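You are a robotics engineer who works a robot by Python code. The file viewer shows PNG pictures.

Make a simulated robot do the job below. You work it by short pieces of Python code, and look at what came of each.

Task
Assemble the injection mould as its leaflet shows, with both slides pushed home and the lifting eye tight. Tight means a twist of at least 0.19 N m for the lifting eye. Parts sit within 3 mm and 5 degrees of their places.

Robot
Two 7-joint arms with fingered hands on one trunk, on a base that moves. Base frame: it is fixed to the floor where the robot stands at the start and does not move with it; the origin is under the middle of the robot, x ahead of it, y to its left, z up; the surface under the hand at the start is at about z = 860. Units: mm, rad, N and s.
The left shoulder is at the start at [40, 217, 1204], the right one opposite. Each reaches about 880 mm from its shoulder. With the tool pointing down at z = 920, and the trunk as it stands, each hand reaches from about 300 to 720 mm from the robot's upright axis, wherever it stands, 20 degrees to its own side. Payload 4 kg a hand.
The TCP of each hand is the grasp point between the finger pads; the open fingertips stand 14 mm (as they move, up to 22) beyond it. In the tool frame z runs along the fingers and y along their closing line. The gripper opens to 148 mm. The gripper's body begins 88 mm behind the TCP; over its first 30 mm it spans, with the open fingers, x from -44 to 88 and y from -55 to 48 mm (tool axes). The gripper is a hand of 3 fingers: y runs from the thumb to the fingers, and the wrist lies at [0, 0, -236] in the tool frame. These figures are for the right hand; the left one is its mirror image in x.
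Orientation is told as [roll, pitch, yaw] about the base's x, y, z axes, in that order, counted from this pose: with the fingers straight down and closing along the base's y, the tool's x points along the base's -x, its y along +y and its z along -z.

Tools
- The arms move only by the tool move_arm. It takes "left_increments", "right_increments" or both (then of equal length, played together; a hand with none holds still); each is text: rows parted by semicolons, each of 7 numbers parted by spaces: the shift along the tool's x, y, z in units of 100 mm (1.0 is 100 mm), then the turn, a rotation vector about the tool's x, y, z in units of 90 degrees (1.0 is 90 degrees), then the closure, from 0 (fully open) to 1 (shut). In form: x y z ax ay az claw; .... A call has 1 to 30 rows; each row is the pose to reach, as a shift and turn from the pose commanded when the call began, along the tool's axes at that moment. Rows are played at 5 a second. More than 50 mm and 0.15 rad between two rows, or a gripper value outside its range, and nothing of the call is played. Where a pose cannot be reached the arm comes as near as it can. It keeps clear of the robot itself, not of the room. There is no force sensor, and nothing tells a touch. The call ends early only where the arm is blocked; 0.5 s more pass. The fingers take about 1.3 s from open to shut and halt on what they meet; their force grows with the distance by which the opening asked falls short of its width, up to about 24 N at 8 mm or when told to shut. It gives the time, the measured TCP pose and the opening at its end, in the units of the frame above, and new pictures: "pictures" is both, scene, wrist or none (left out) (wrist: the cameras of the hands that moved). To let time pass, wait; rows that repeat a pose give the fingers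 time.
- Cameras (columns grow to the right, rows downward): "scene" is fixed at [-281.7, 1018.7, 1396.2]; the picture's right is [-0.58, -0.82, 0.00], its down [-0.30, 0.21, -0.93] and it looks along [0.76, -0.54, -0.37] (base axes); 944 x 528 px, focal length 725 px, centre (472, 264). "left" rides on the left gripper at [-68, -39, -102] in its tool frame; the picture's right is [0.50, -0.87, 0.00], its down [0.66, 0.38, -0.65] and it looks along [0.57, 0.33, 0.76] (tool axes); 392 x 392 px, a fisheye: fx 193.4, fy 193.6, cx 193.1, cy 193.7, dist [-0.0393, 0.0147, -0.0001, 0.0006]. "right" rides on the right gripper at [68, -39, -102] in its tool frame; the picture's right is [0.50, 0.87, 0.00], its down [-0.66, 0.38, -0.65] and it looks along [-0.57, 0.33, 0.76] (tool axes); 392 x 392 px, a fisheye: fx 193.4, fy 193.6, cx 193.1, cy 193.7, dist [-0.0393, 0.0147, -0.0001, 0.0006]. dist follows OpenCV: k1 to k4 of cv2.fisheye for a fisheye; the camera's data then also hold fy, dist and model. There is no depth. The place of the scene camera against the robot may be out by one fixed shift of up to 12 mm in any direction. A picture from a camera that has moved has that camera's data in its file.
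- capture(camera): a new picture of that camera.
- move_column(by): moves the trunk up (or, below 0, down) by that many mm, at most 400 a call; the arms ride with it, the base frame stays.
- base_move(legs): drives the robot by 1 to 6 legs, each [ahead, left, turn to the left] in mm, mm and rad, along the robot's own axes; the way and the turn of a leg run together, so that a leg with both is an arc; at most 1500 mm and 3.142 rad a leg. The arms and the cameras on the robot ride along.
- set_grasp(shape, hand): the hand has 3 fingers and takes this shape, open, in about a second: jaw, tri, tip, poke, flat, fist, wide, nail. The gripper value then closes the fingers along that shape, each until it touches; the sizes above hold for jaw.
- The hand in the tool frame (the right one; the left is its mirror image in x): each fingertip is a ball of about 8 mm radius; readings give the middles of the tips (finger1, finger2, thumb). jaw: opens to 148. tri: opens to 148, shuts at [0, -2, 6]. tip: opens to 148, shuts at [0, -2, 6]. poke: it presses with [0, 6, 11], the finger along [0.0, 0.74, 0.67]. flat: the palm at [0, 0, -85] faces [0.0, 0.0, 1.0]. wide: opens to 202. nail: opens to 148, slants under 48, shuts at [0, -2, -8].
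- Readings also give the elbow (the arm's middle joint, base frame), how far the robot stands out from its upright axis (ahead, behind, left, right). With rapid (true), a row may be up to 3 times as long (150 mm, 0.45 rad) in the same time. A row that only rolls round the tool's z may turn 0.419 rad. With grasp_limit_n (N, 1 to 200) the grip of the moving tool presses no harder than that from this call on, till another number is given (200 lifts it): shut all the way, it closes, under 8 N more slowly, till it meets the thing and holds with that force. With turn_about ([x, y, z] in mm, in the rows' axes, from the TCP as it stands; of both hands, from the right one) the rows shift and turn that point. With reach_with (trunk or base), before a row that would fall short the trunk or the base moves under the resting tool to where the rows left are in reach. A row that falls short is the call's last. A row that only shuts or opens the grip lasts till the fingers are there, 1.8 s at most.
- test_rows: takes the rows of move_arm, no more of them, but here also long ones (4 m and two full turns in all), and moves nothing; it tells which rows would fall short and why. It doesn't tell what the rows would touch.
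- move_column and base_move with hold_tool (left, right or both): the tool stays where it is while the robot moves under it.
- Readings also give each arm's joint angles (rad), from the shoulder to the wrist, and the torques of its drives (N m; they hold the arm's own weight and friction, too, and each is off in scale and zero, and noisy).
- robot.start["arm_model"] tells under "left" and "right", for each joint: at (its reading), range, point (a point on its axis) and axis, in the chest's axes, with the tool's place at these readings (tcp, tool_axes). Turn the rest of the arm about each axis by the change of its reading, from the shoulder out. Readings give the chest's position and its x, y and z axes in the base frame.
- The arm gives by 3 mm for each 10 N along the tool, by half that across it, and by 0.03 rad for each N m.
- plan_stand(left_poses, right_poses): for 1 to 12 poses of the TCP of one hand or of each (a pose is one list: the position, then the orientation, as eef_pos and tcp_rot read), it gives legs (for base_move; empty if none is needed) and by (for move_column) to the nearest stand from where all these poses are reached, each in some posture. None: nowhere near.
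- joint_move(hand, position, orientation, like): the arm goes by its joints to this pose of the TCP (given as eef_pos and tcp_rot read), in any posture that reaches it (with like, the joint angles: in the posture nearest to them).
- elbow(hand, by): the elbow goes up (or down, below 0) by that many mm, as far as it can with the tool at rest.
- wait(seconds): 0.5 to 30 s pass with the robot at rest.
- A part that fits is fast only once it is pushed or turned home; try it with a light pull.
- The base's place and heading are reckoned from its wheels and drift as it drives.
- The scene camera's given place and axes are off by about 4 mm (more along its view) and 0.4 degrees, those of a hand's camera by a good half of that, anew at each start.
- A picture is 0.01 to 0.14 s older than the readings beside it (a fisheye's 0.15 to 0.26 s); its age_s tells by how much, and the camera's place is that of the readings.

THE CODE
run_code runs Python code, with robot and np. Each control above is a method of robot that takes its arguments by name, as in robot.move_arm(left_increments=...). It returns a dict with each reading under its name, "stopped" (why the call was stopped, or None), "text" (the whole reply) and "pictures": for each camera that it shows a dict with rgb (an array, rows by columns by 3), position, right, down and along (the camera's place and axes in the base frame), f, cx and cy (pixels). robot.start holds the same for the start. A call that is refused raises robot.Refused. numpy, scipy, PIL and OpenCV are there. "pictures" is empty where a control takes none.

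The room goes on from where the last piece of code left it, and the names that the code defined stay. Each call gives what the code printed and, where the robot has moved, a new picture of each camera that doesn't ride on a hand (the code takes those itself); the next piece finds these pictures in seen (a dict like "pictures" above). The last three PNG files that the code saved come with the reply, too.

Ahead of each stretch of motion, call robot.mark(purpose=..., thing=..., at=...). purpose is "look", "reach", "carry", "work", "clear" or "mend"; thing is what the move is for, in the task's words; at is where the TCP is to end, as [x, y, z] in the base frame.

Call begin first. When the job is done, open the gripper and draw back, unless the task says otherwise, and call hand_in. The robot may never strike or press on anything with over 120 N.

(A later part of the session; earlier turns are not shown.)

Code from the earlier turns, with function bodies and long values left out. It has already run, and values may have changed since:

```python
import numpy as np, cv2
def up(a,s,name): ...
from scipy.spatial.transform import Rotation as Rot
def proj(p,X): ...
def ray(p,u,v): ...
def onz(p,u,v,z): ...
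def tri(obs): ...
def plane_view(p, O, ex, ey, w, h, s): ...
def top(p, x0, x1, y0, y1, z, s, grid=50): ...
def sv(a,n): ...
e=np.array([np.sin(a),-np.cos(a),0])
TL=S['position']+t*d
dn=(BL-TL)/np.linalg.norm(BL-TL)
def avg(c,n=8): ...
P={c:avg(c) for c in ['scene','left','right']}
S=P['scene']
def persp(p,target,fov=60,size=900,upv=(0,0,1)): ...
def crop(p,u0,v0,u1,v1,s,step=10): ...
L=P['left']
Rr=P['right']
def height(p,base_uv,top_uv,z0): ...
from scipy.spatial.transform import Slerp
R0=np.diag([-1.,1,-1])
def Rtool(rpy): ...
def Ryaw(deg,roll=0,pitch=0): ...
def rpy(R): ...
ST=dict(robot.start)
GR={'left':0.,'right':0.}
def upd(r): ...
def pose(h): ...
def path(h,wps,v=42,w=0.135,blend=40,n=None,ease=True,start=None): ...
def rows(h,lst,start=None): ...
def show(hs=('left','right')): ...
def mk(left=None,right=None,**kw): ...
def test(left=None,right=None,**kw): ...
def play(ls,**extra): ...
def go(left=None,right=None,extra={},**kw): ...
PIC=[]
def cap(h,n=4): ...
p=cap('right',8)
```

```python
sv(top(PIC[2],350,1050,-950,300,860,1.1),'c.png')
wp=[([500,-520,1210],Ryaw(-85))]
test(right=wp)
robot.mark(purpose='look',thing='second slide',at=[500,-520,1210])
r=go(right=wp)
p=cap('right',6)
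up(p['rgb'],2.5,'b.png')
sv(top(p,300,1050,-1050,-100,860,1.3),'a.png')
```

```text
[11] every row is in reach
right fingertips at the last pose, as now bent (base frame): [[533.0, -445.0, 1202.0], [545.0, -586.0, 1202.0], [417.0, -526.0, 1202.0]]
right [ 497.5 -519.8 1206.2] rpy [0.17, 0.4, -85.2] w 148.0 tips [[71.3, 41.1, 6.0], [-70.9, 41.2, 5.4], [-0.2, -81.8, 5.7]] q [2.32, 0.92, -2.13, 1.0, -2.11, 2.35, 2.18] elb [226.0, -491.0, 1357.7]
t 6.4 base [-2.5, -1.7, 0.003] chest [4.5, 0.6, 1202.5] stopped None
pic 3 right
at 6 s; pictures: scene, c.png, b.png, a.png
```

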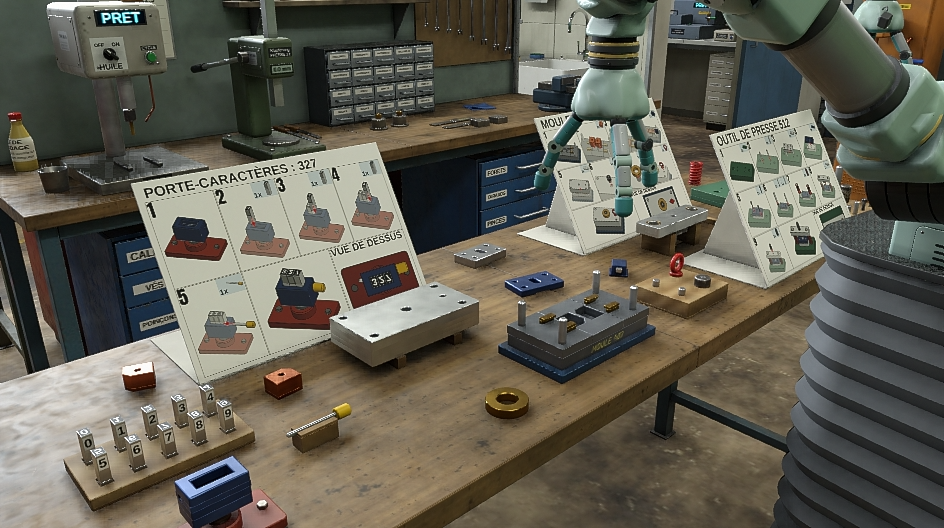

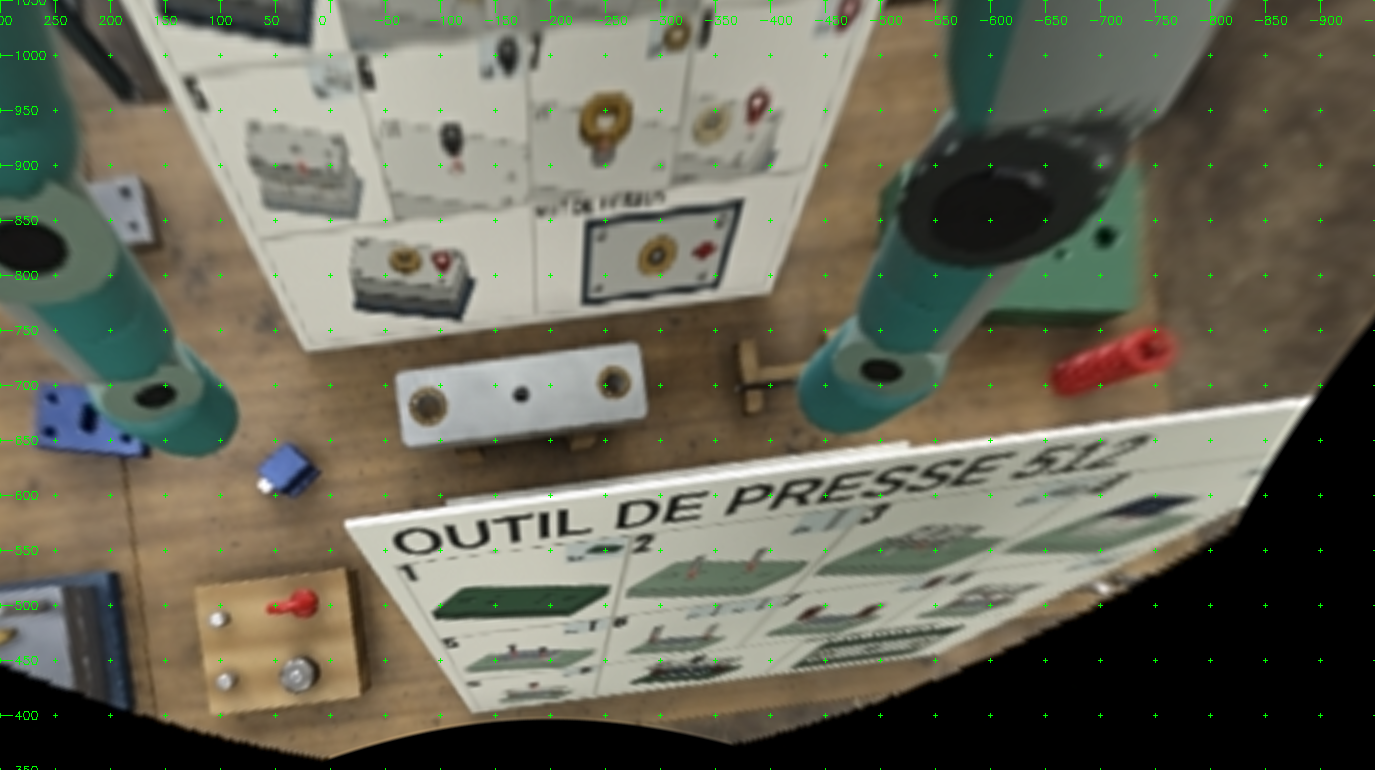

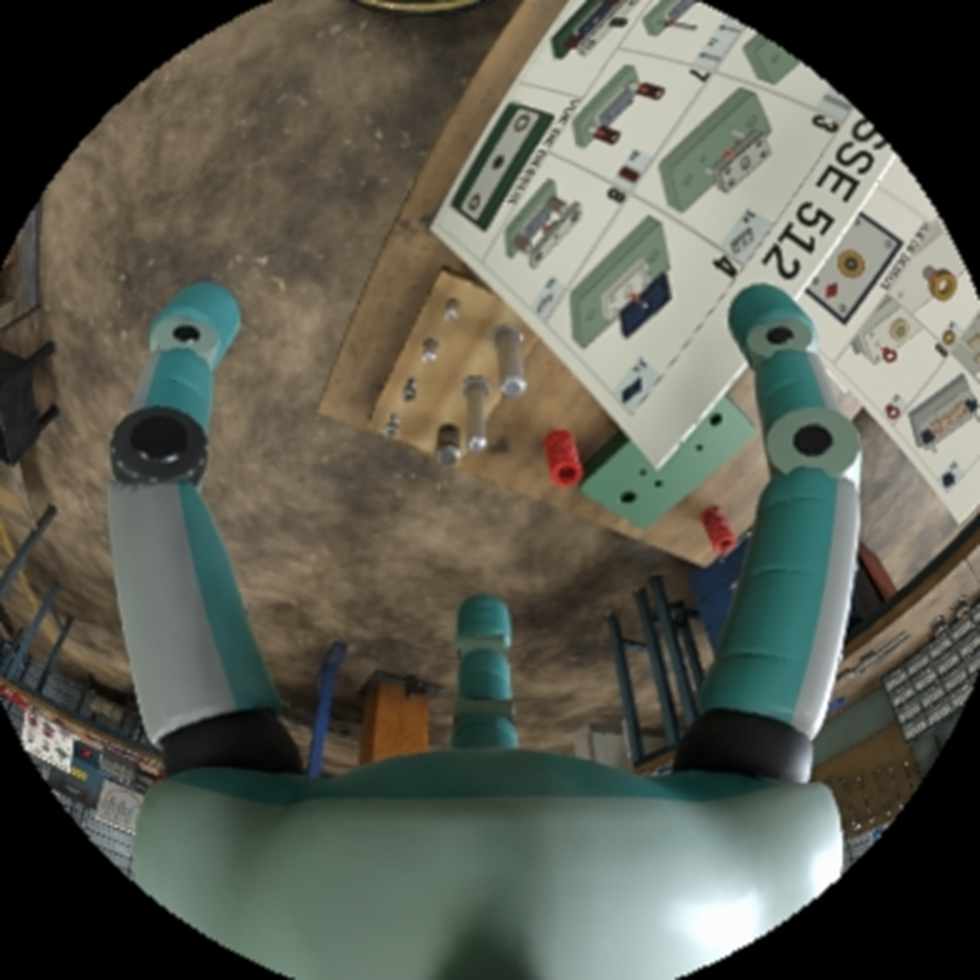

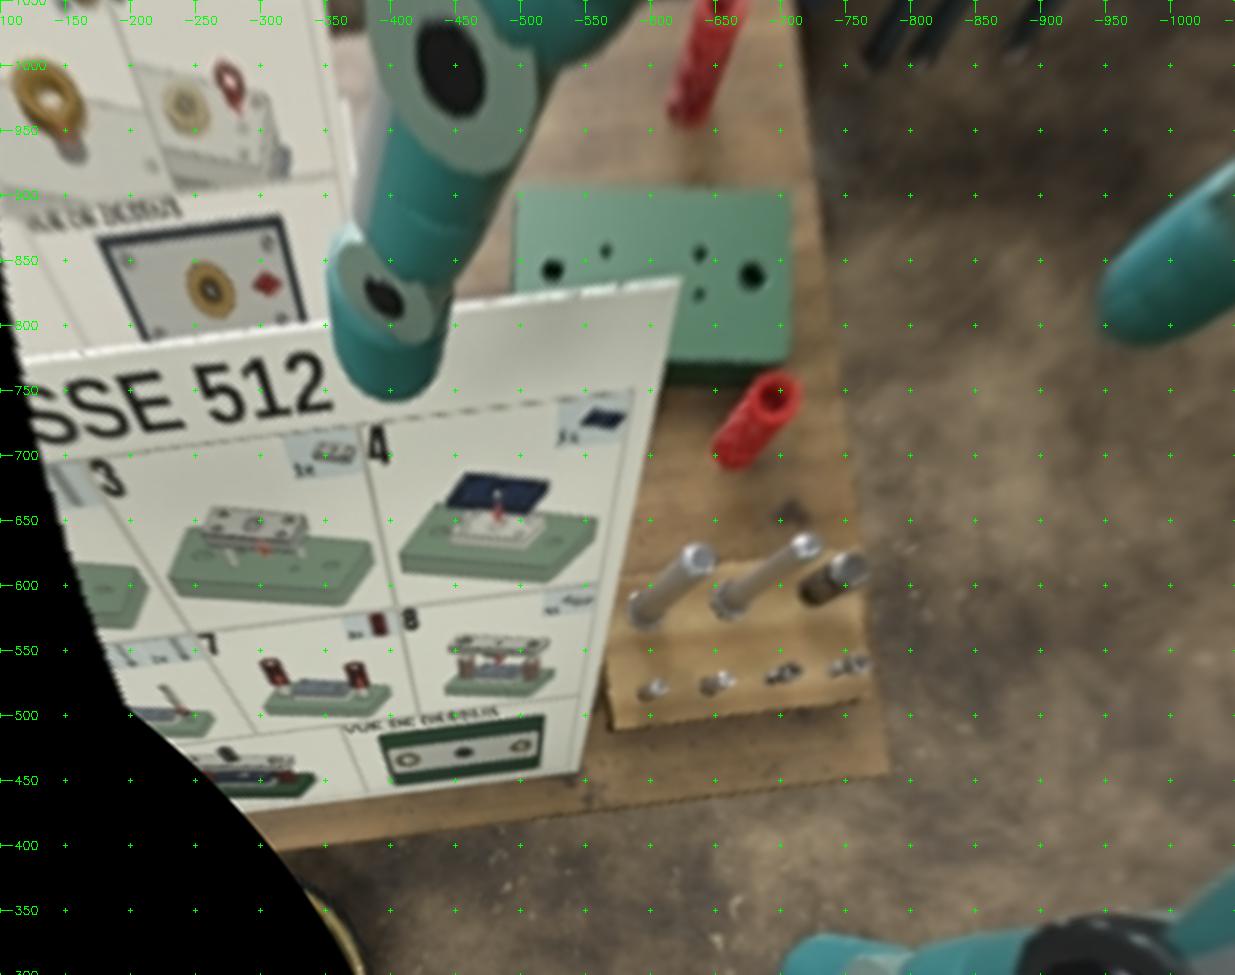

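```python
S=avg('scene',8)
sv(np.hstack([top(S,560,960,-700,-300,860,1.7),top(PIC[2],560,960,-700,-300,860,1.7)]),'a.png')
sv(np.hstack([top(PIC[1],150,650,700,1200,860,1.4),top(PIC[0],150,650,700,1200,860,1.4)]),'b.png')
sv(np.hstack([crop(PIC[1],335,165,392,250,9),crop(PIC[0],0,130,75,215,9)]),'c.png')
print(PIC[0]['hand'],PIC[1]['hand'])
```

```text
left right
at 6 s; pictures: a.png, b.png, c.png
```

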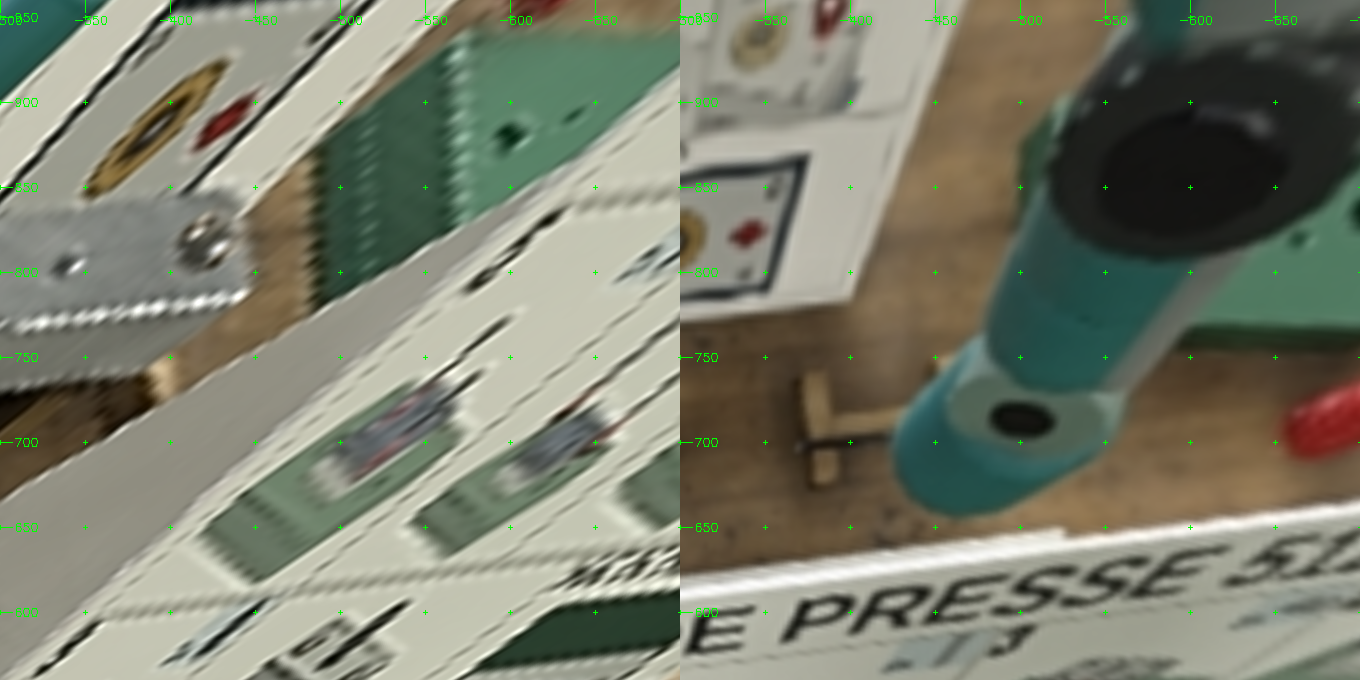

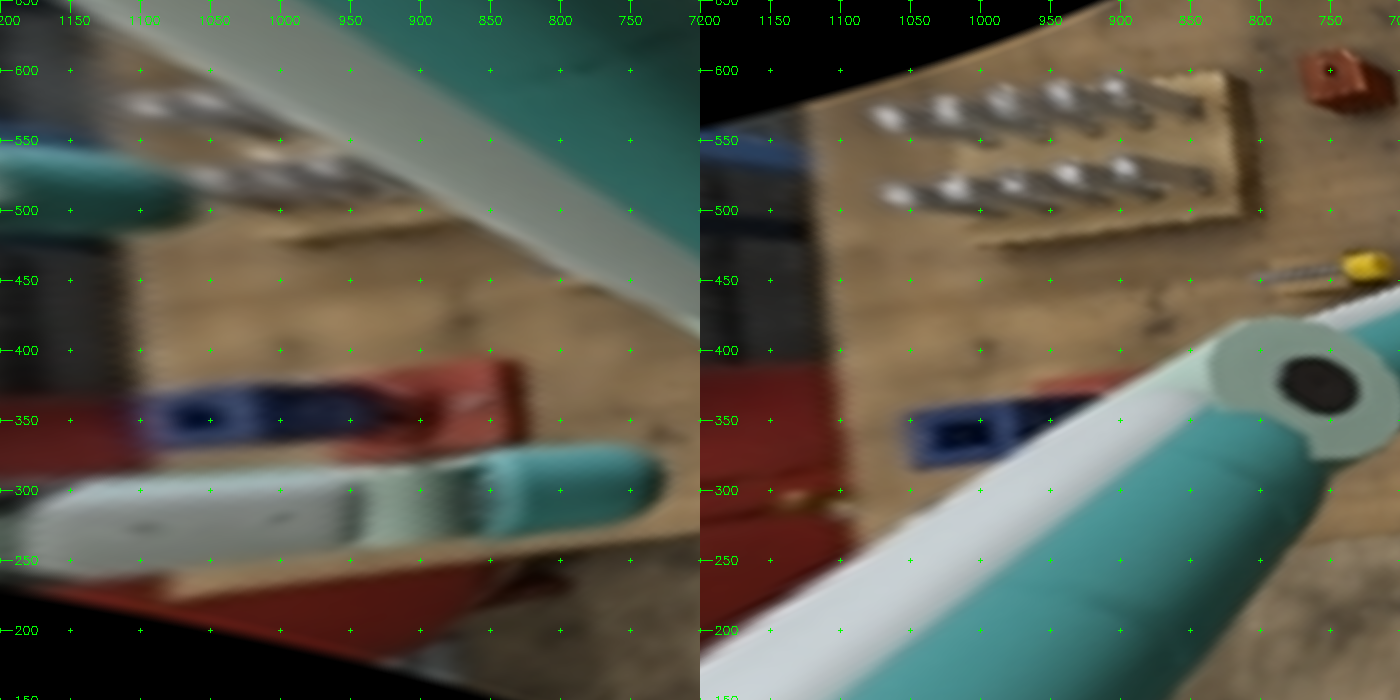

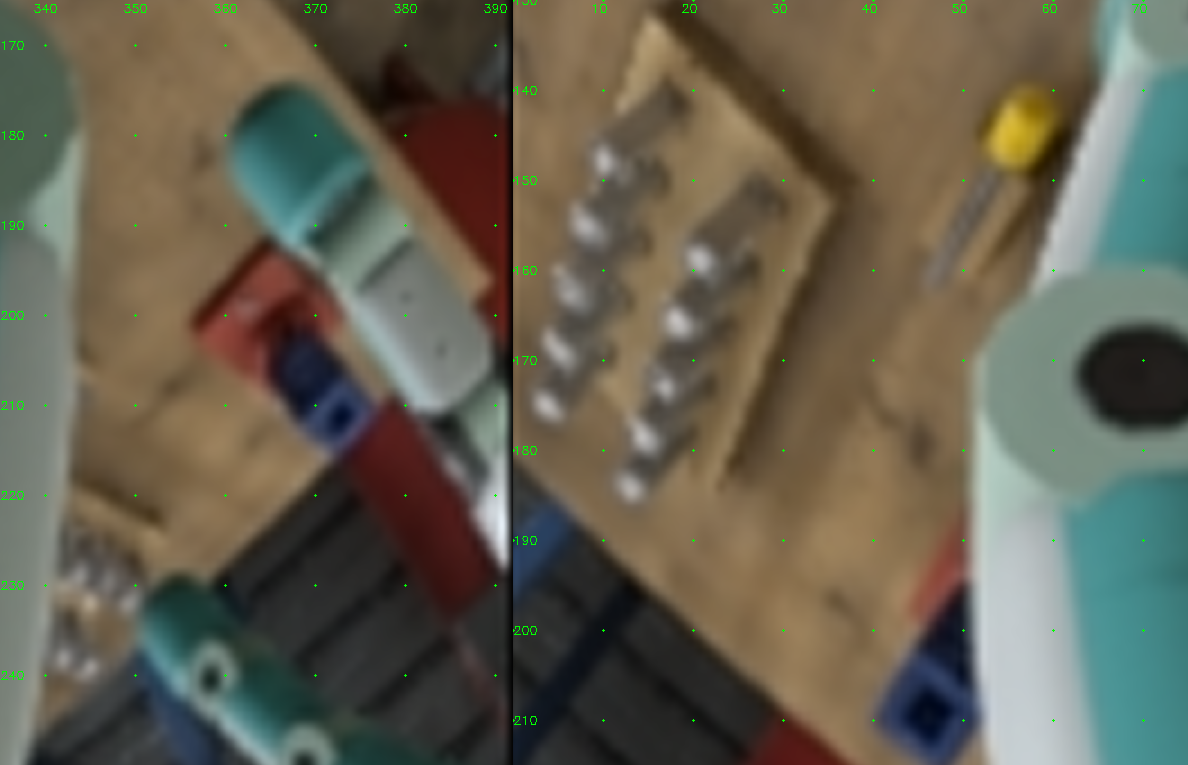

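```python
wp=[([610,-290,1200],Ryaw(-80))]
test(right=wp)
robot.mark(purpose='look',thing='second slide',at=[610,-290,1200])
r=go(right=wp)
p=cap('right',6)
up(p['rgb'],2.5,'b.png')
sv(top(p,500,1050,-850,-100,860,1.6),'a.png')
```

```text
[8] every row is in reach
right fingertips at the last pose, as now bent (base frame): [[638.0, -212.0, 1195.0], [663.0, -352.0, 1196.0], [530.0, -303.0, 1195.0]]
right [ 610.7 -288.7 1200.6] rpy [0.06, 0.11, -79.98] w 148.0 tips [[71.3, 41.1, 6.0], [-70.9, 41.2, 5.4], [-0.2, -81.8, 5.7]] q [2.08, 0.45, -1.9, 0.81, -2.0, 2.28, 2.47] elb [343.1, -353.2, 1362.2]
t 9.5 base [-2.5, -1.7, 0.003] chest [6.0, 0.4, 1203.6] stopped None
pic 4 right
at 10 s; pictures: scene, b.png, a.png
```

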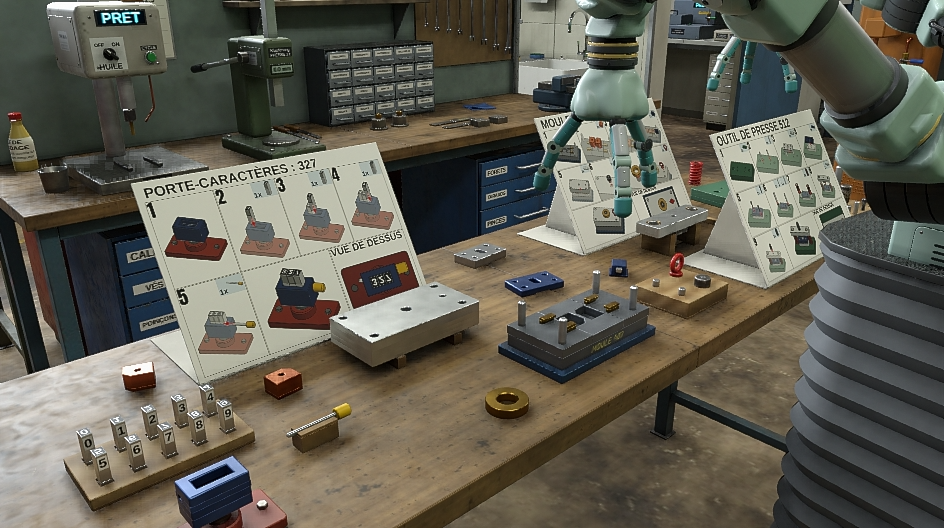

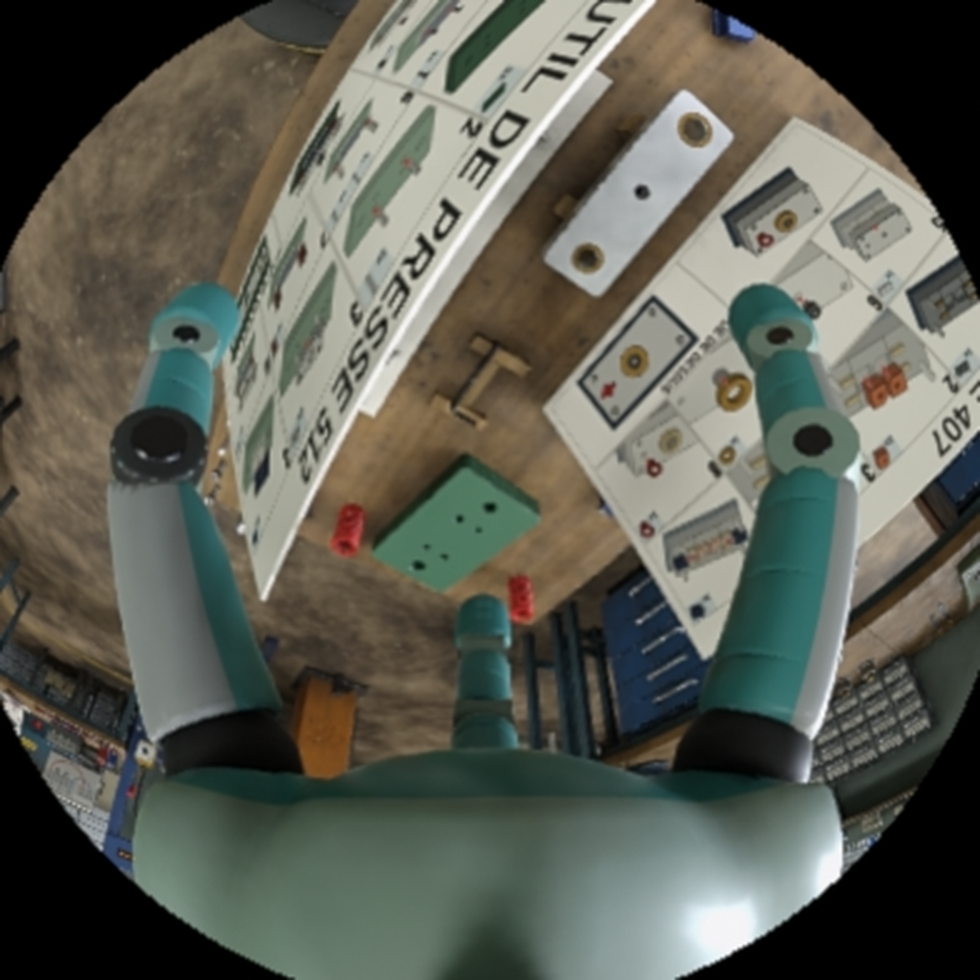

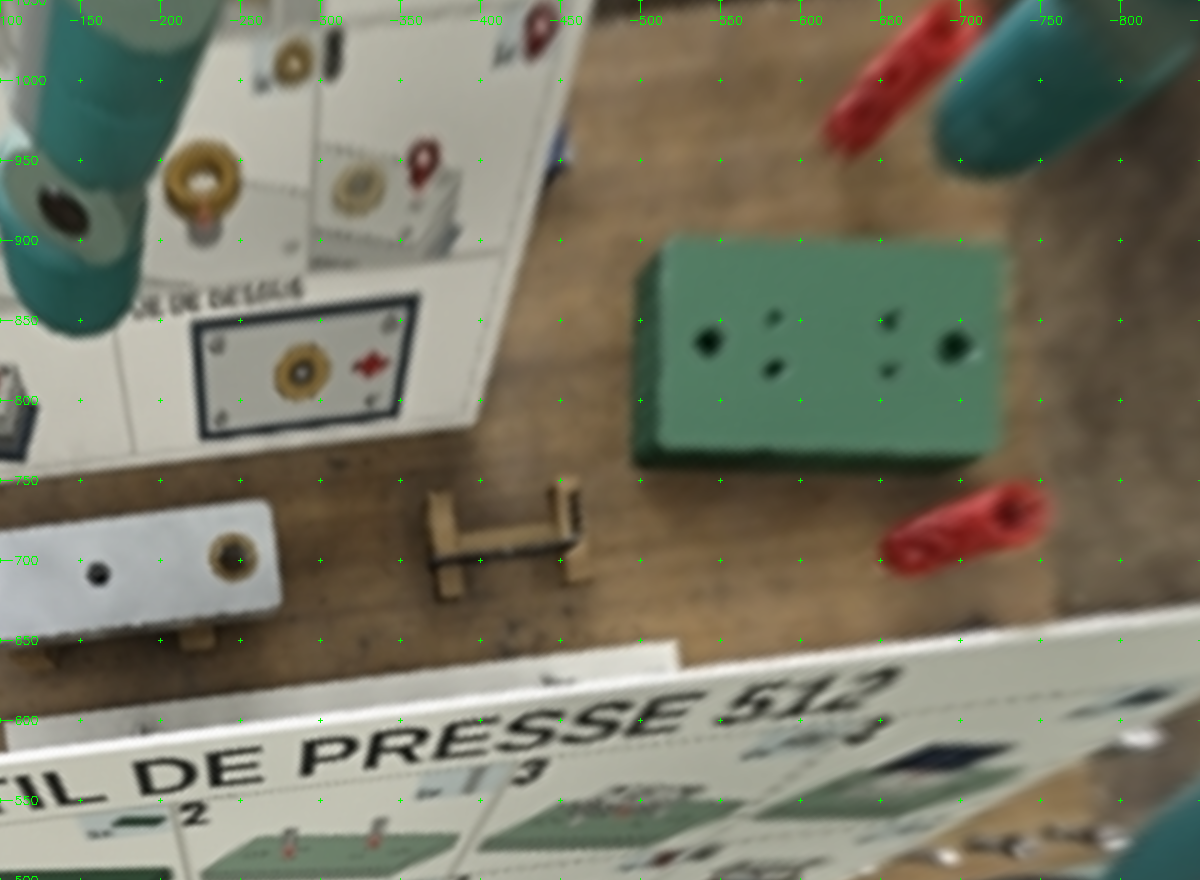

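```python
sv(top(PIC[0],-1000,600,-200,1600,0,0.6,100),'a.png')
sv(top(PIC[3],-300,1700,-2000,0,0,0.5,100),'b.png')
sv(crop(PIC[4],225,185,265,220,20),'c.png')
def P6(p,y): return [*map(float,p),0.,0.,float(np.radians(y))]
print(robot.plan_stand(left_poses=[P6([720,888,885],77),P6([590,728,885],44),P6([450,316,920],-54),P6([454,280,920],6)],right_poses=[P6([442,72,905],0),P6([494,78,905],0),P6([450,316,930],60)]))
```

```text
{'stopped': None, 'text': 'legs: [[150.0, 450.0, 0.0]]\nby: -200.0', 'legs': [[150.0, 450.0, 0.0]], 'by': -200.0, 'pictures': {}}
at 10 s; pictures: scene, a.png, b.png, c.png
```

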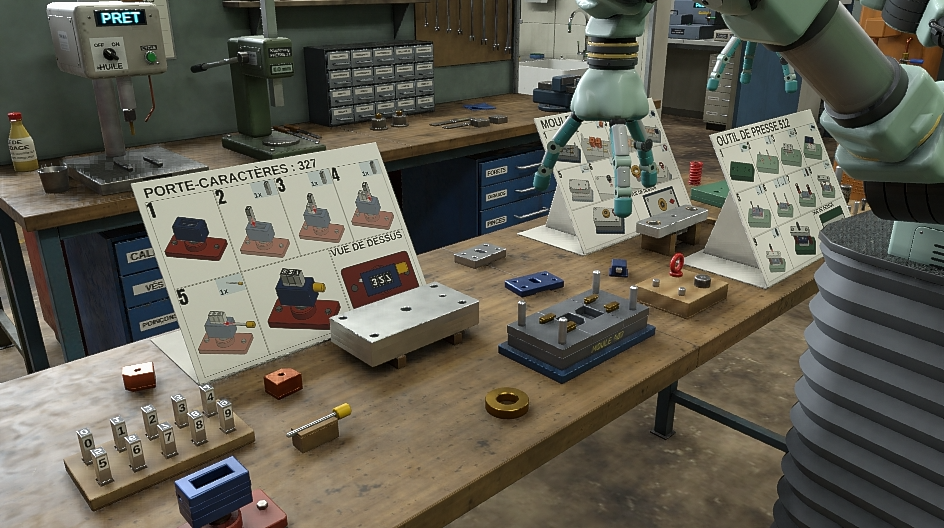

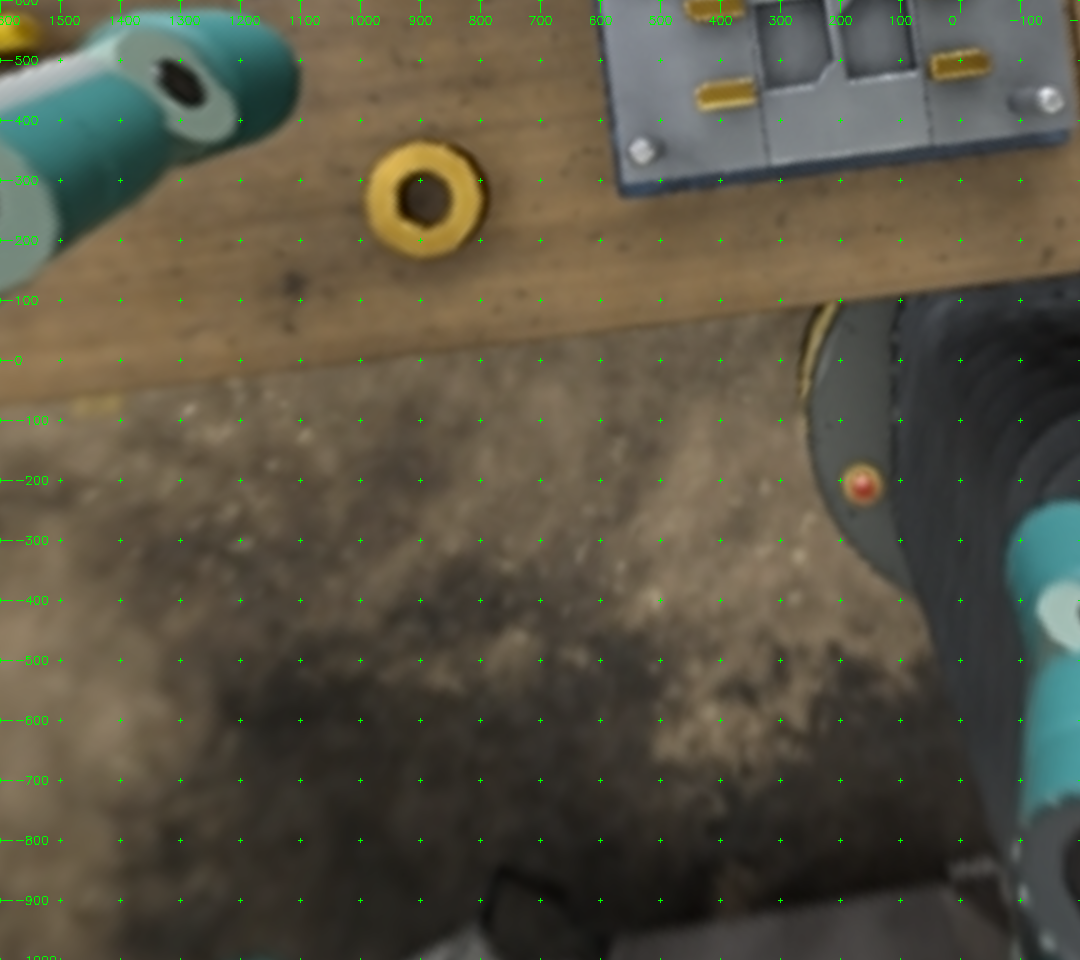

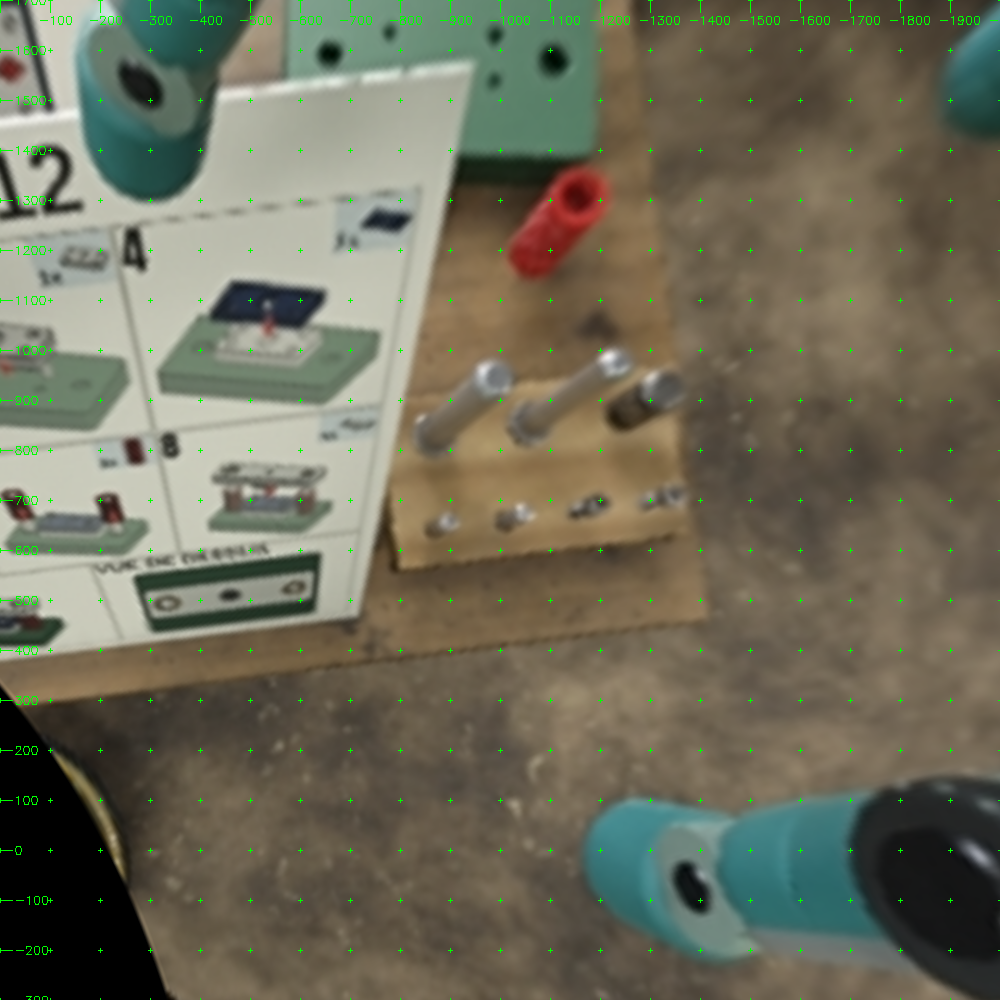

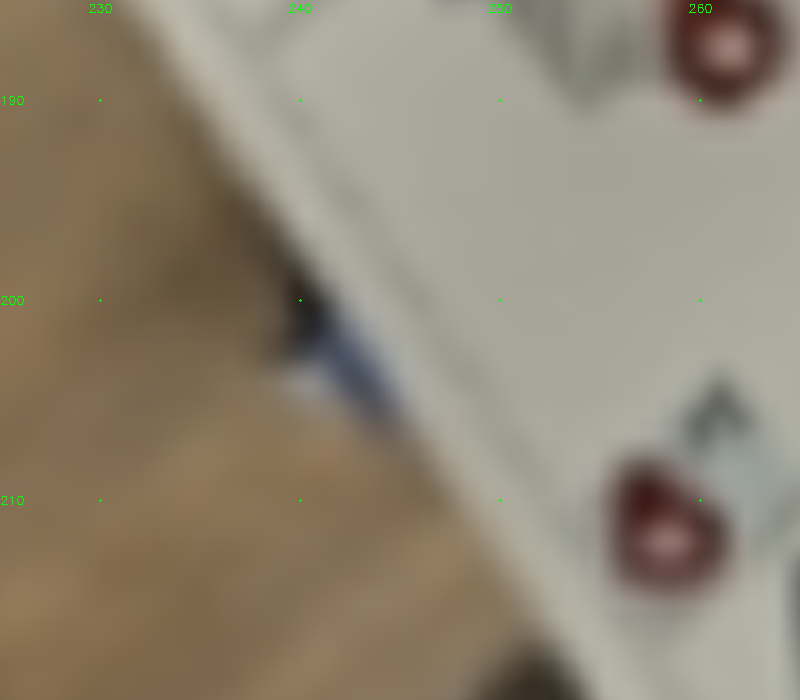

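```python
def leg_to(x,y,hd):
    bx,by,bh=ST['robot x, y, heading']; th=np.radians(hd)-bh
    c,s=np.cos(bh),np.sin(bh); d=np.array([c*(x-bx)+s*(y-by),-s*(x-bx)+c*(y-by)])
    if abs(th)>1e-4:
        V=np.array([[np.sin(th),-(1-np.cos(th))],[1-np.cos(th),np.sin(th)]])/th; d=np.linalg.solve(V,d)
    return [float(d[0]),float(d[1]),float(th)]
lg=leg_to(22,560,-25); print(lg)
robot.mark(purpose='reach',thing='first insert',at=[500,747,1145])
r=upd(robot.base_move(legs=[lg])); show()
pl=cap('left');pr=cap('right')
up(np.hstack([pl['rgb'],pr['rgb']]),1.8,'a.png')
sv(top(pl,250,750,400,1000,883,2,50),'b.png')
sv(top(pr,350,750,-100,450,907.5,2,50),'c.png')
```

```text
[-97.60732330230935, 558.313346008369, -0.4393323129985824]
left [ 495.8  771.4 1145.3] rpy [-0.29, -0.06, -24.06] w 147.9 tips [[-71.4, 40.9, 6.2], [71.2, 41.2, 6.2], [0.1, -81.9, 5.3]] q [-0.17, 2.22, 0.32, 2.07, -1.44, 1.62, -1.46] elb [324.0, 987.7, 1426.1]
right [ 461.7   66.8 1201. ] rpy [-0.06, 0.0, -104.05] w 148.0 tips [[71.3, 41.1, 6.0], [-70.9, 41.2, 5.4], [-0.2, -81.8, 5.7]] q [2.08, 0.45, -1.91, 0.81, -2.0, 2.27, 2.47] elb [189.0, 117.1, 1363.3]
t 12.8 base [19.4, 576.2, -0.42] chest [27.1, 578.8, 1203.2] stopped None
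pic 5 left
pic 6 right
at 13 s; pictures: scene, a.png, b.png, c.png
```

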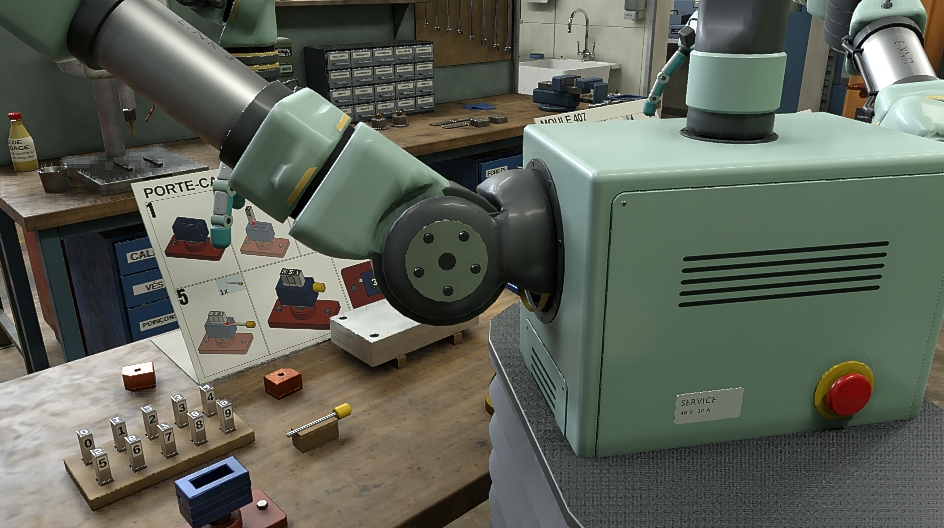

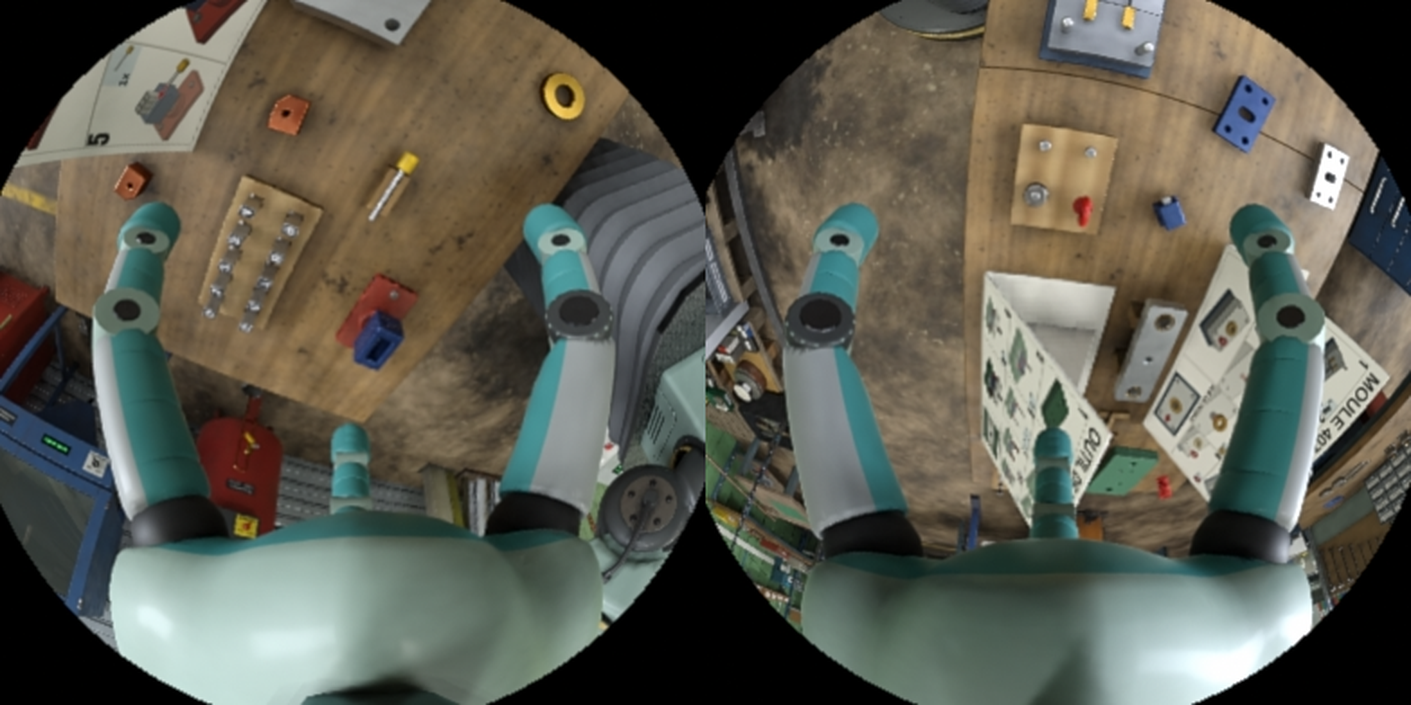

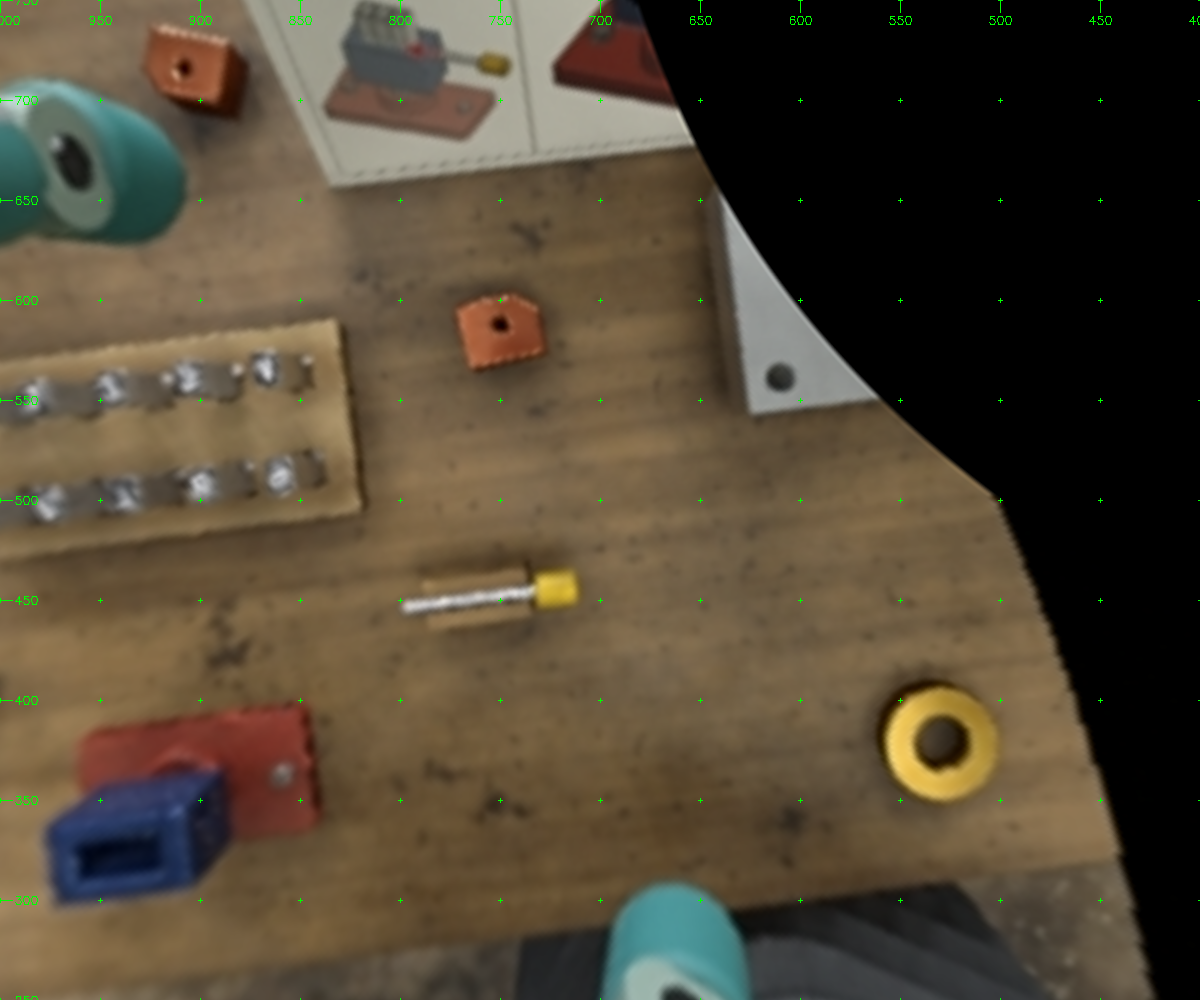

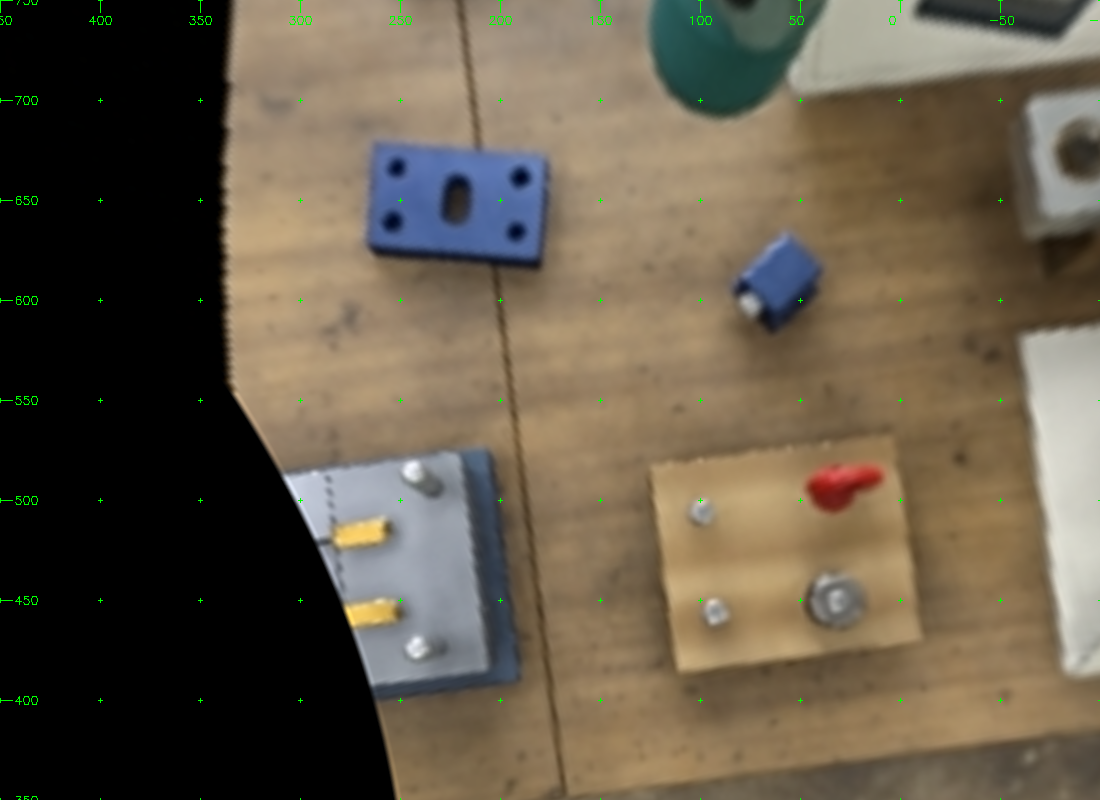

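```python
np.set_printoptions(precision=2,suppress=True,linewidth=170)
for i,p in enumerate(PIC):
    Rc=np.array([p['right'],p['down'],p['along']]).T
    print(i,p['hand'],p['R'].T@(p['position']-p['tcp']),np.degrees(Rot.from_matrix(p['R'].T@Rc).as_rotvec()))
for k in range(3):
    r=robot.capture(camera='left'); print(r.keys(), r['pictures']['left']['position'])
sv(np.hstack([top(pl,555,625,715,785,883.5,9,10),top(pl,680,750,870,940,883.5,9,10)]),'a.png')
```

```text
0 left [ -67.5   -40.01 -102.78] [-36.95  21.39 -57.39]
1 right [  66.53  -36.93 -100.87] [-36.85 -21.39  57.31]
2 right [  69.14  -39.49 -101.86] [-37.04 -21.3   57.35]
3 right [  69.07  -40.52 -101.44] [-36.94 -21.22  57.33]
4 right [  68.28  -38.65 -101.9 ] [-36.95 -21.34  57.21]
5 left [ -67.3   -38.18 -102.44] [-37.11  21.32 -57.33]
6 right [ 66.74 -39.07 -99.76] [-37.02 -21.31  57.34]
dict_keys(['stopped', 'text', 'taken', 'pictures']) [ 541.8  709.6 1248. ]
dict_keys(['stopped', 'text', 'taken', 'pictures']) [ 541.8  709.6 1248. ]
dict_keys(['stopped', 'text', 'taken', 'pictures']) [ 541.8  709.6 1248. ]
at 13 s; pictures: a.png
```

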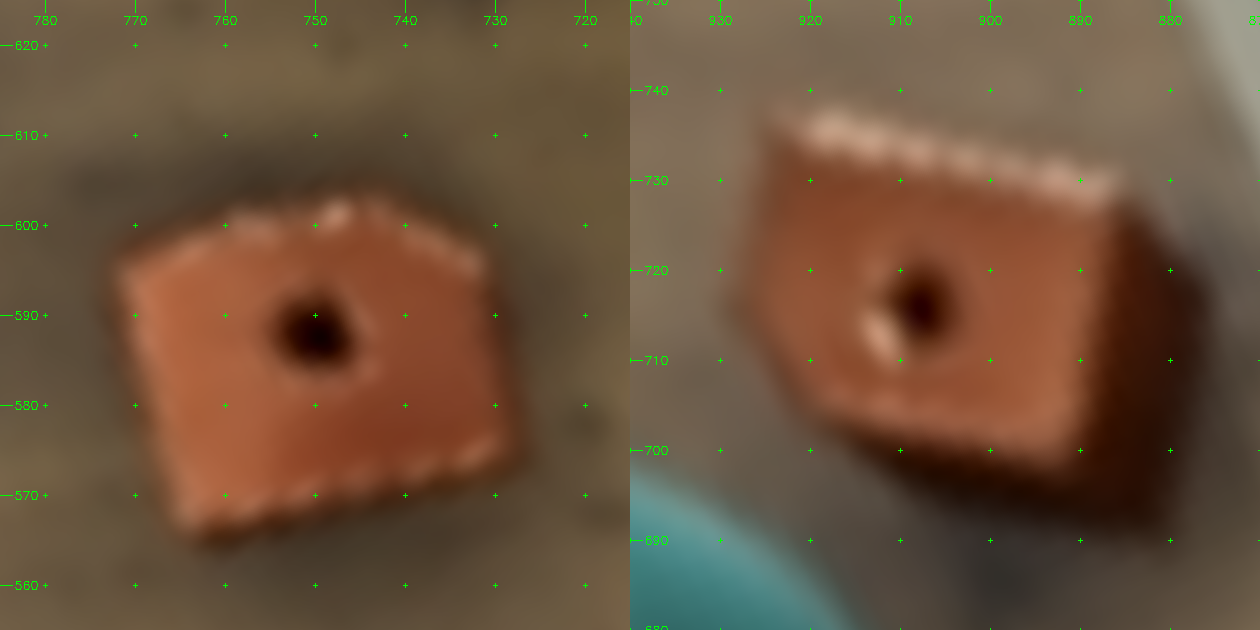

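```python
rv=np.mean([Rot.from_matrix(p['R'].T@np.array([p['right'],p['down'],p['along']]).T).as_rotvec()*([1,1,1] if p['hand']=='right' else [1,-1,-1]) for p in PIC],0)
al=Rot.from_rotvec(rv).as_matrix()[:,2]; tilt=np.arccos(al[2]); print(np.degrees(tilt))
def camnom(h):
    sg=1 if h=='right' else -1
    along=np.array([-sg*np.sin(tilt)*np.cos(np.pi/6),np.sin(tilt)*0.5,np.cos(tilt)]); right=np.array([0.5,sg*np.cos(np.pi/6),0]); down=np.cross(along,right)
    return np.array([sg*67.55,-39,-102.]),np.array([right,down,along]).T
def pose_from_cam(p,h):
    t,Rc=camnom(h); M=np.array([p['right'],p['down'],p['along']]).T; U,_,Vt=np.linalg.svd(M); R=U@Vt@Rc.T
    return p['position']-R@t,R
TRUE={}
def sync(h): TRUE[h]=pose_from_cam(robot.capture(camera=h)['pictures'][h],h)
def pose(h): return TRUE[h][0].copy(),TRUE[h][1].copy()
def upd(r):
    for k,v in r.items():
        if k!='pictures': ST[k]=v
    sync('left');sync('right')
    return r
def show(hs=('left','right')):
    for h in hs:
        p,R=pose(h); t=np.array(ST[h+'_fingertips'])
        print(h,p,'read',np.array(ST[h+'_eef_pos']),'rpy',np.degrees(rpy(R)),'w',ST[h+'_grip_width'],'\n  tips',t.tolist(),'r',np.hypot(t[:,0],t[:,1]),'\n  q',np.round(ST[h+'_joint angles'],2).tolist(),'tq',ST[h+'_joint torques'],'elb',ST[h+'_elbow'])
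    print('t',ST['time_s'],'base',ST['robot x, y, heading'],'chest',ST['chest position'],'stopped',ST['stopped'])
for p in PIC:
    p['tcp'],p['R']=pose_from_cam(p,p['hand']); print(p['hand'],p['tcp'],np.degrees(rpy(p['R'])))
sync('left');sync('right')
def U(deg): return np.array([np.cos(np.radians(deg)),np.sin(np.radians(deg)),0.])
A=np.array([585,749.5,883.5]); aA=-76.5
gA=A-13*U(aA+90)
wp=[([gA[0],gA[1],935],Ryaw(aA+120),0.5)]
test(left=wp)
robot.mark(purpose='reach',thing='first insert',at=[gA[0],gA[1],885])
r=go(left=wp)
p=cap('left'); up(p['rgb'],2.5,'a.png'); sv(top(p,550,620,715,785,883.5,12,10),'b.png')
```

```text
40.82995610158881
left [ 353.78  370.09 1146.09] [-0.19  0.02  0.06]
right [ 448.39   63.06 1189.67] [-0.07  0.07 -0.11]
right [ 619.32 -170.84 1200.42] [ -0.27   0.   -27.89]
right [ 495.94 -518.18 1205.54] [  0.19   0.51 -85.15]
right [ 610.96 -287.86 1200.49] [  0.01   0.1  -79.86]
left [ 495.94  772.5  1145.88] [ -0.17  -0.   -24.09]
right [ 461.55   66.02 1198.79] [  -0.      0.01 -104.03]
[11] every row is in reach
left fingertips at the last pose, as now bent (base frame): [[594.0, 824.0, 930.0], [491.0, 726.0, 930.0], [627.0, 685.0, 930.0]]
left [571.05 745.79 936.68] read [571.1 744.9 936.4] rpy [-0.09  0.12 43.31] w 74.0 
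  tips [[-39.8, 23.2, 6.2], [39.4, 21.9, 6.5], [0.4, -46.1, 6.4]] r [46.07 45.08 46.1 ] 
  q [-0.85, 2.23, 0.39, 1.93, -1.61, 1.07, 0.0] tq [12.06, 6.88, 4.41, -1.05, -0.15, 0.08, 0.0] elb [439.1, 931.6, 1335.1]
t 16.3 base [21.0, 576.6, -0.423] chest [27.5, 574.4, 1205.3] stopped None
pic 7 left
at 16 s; pictures: scene, a.png, b.png
```

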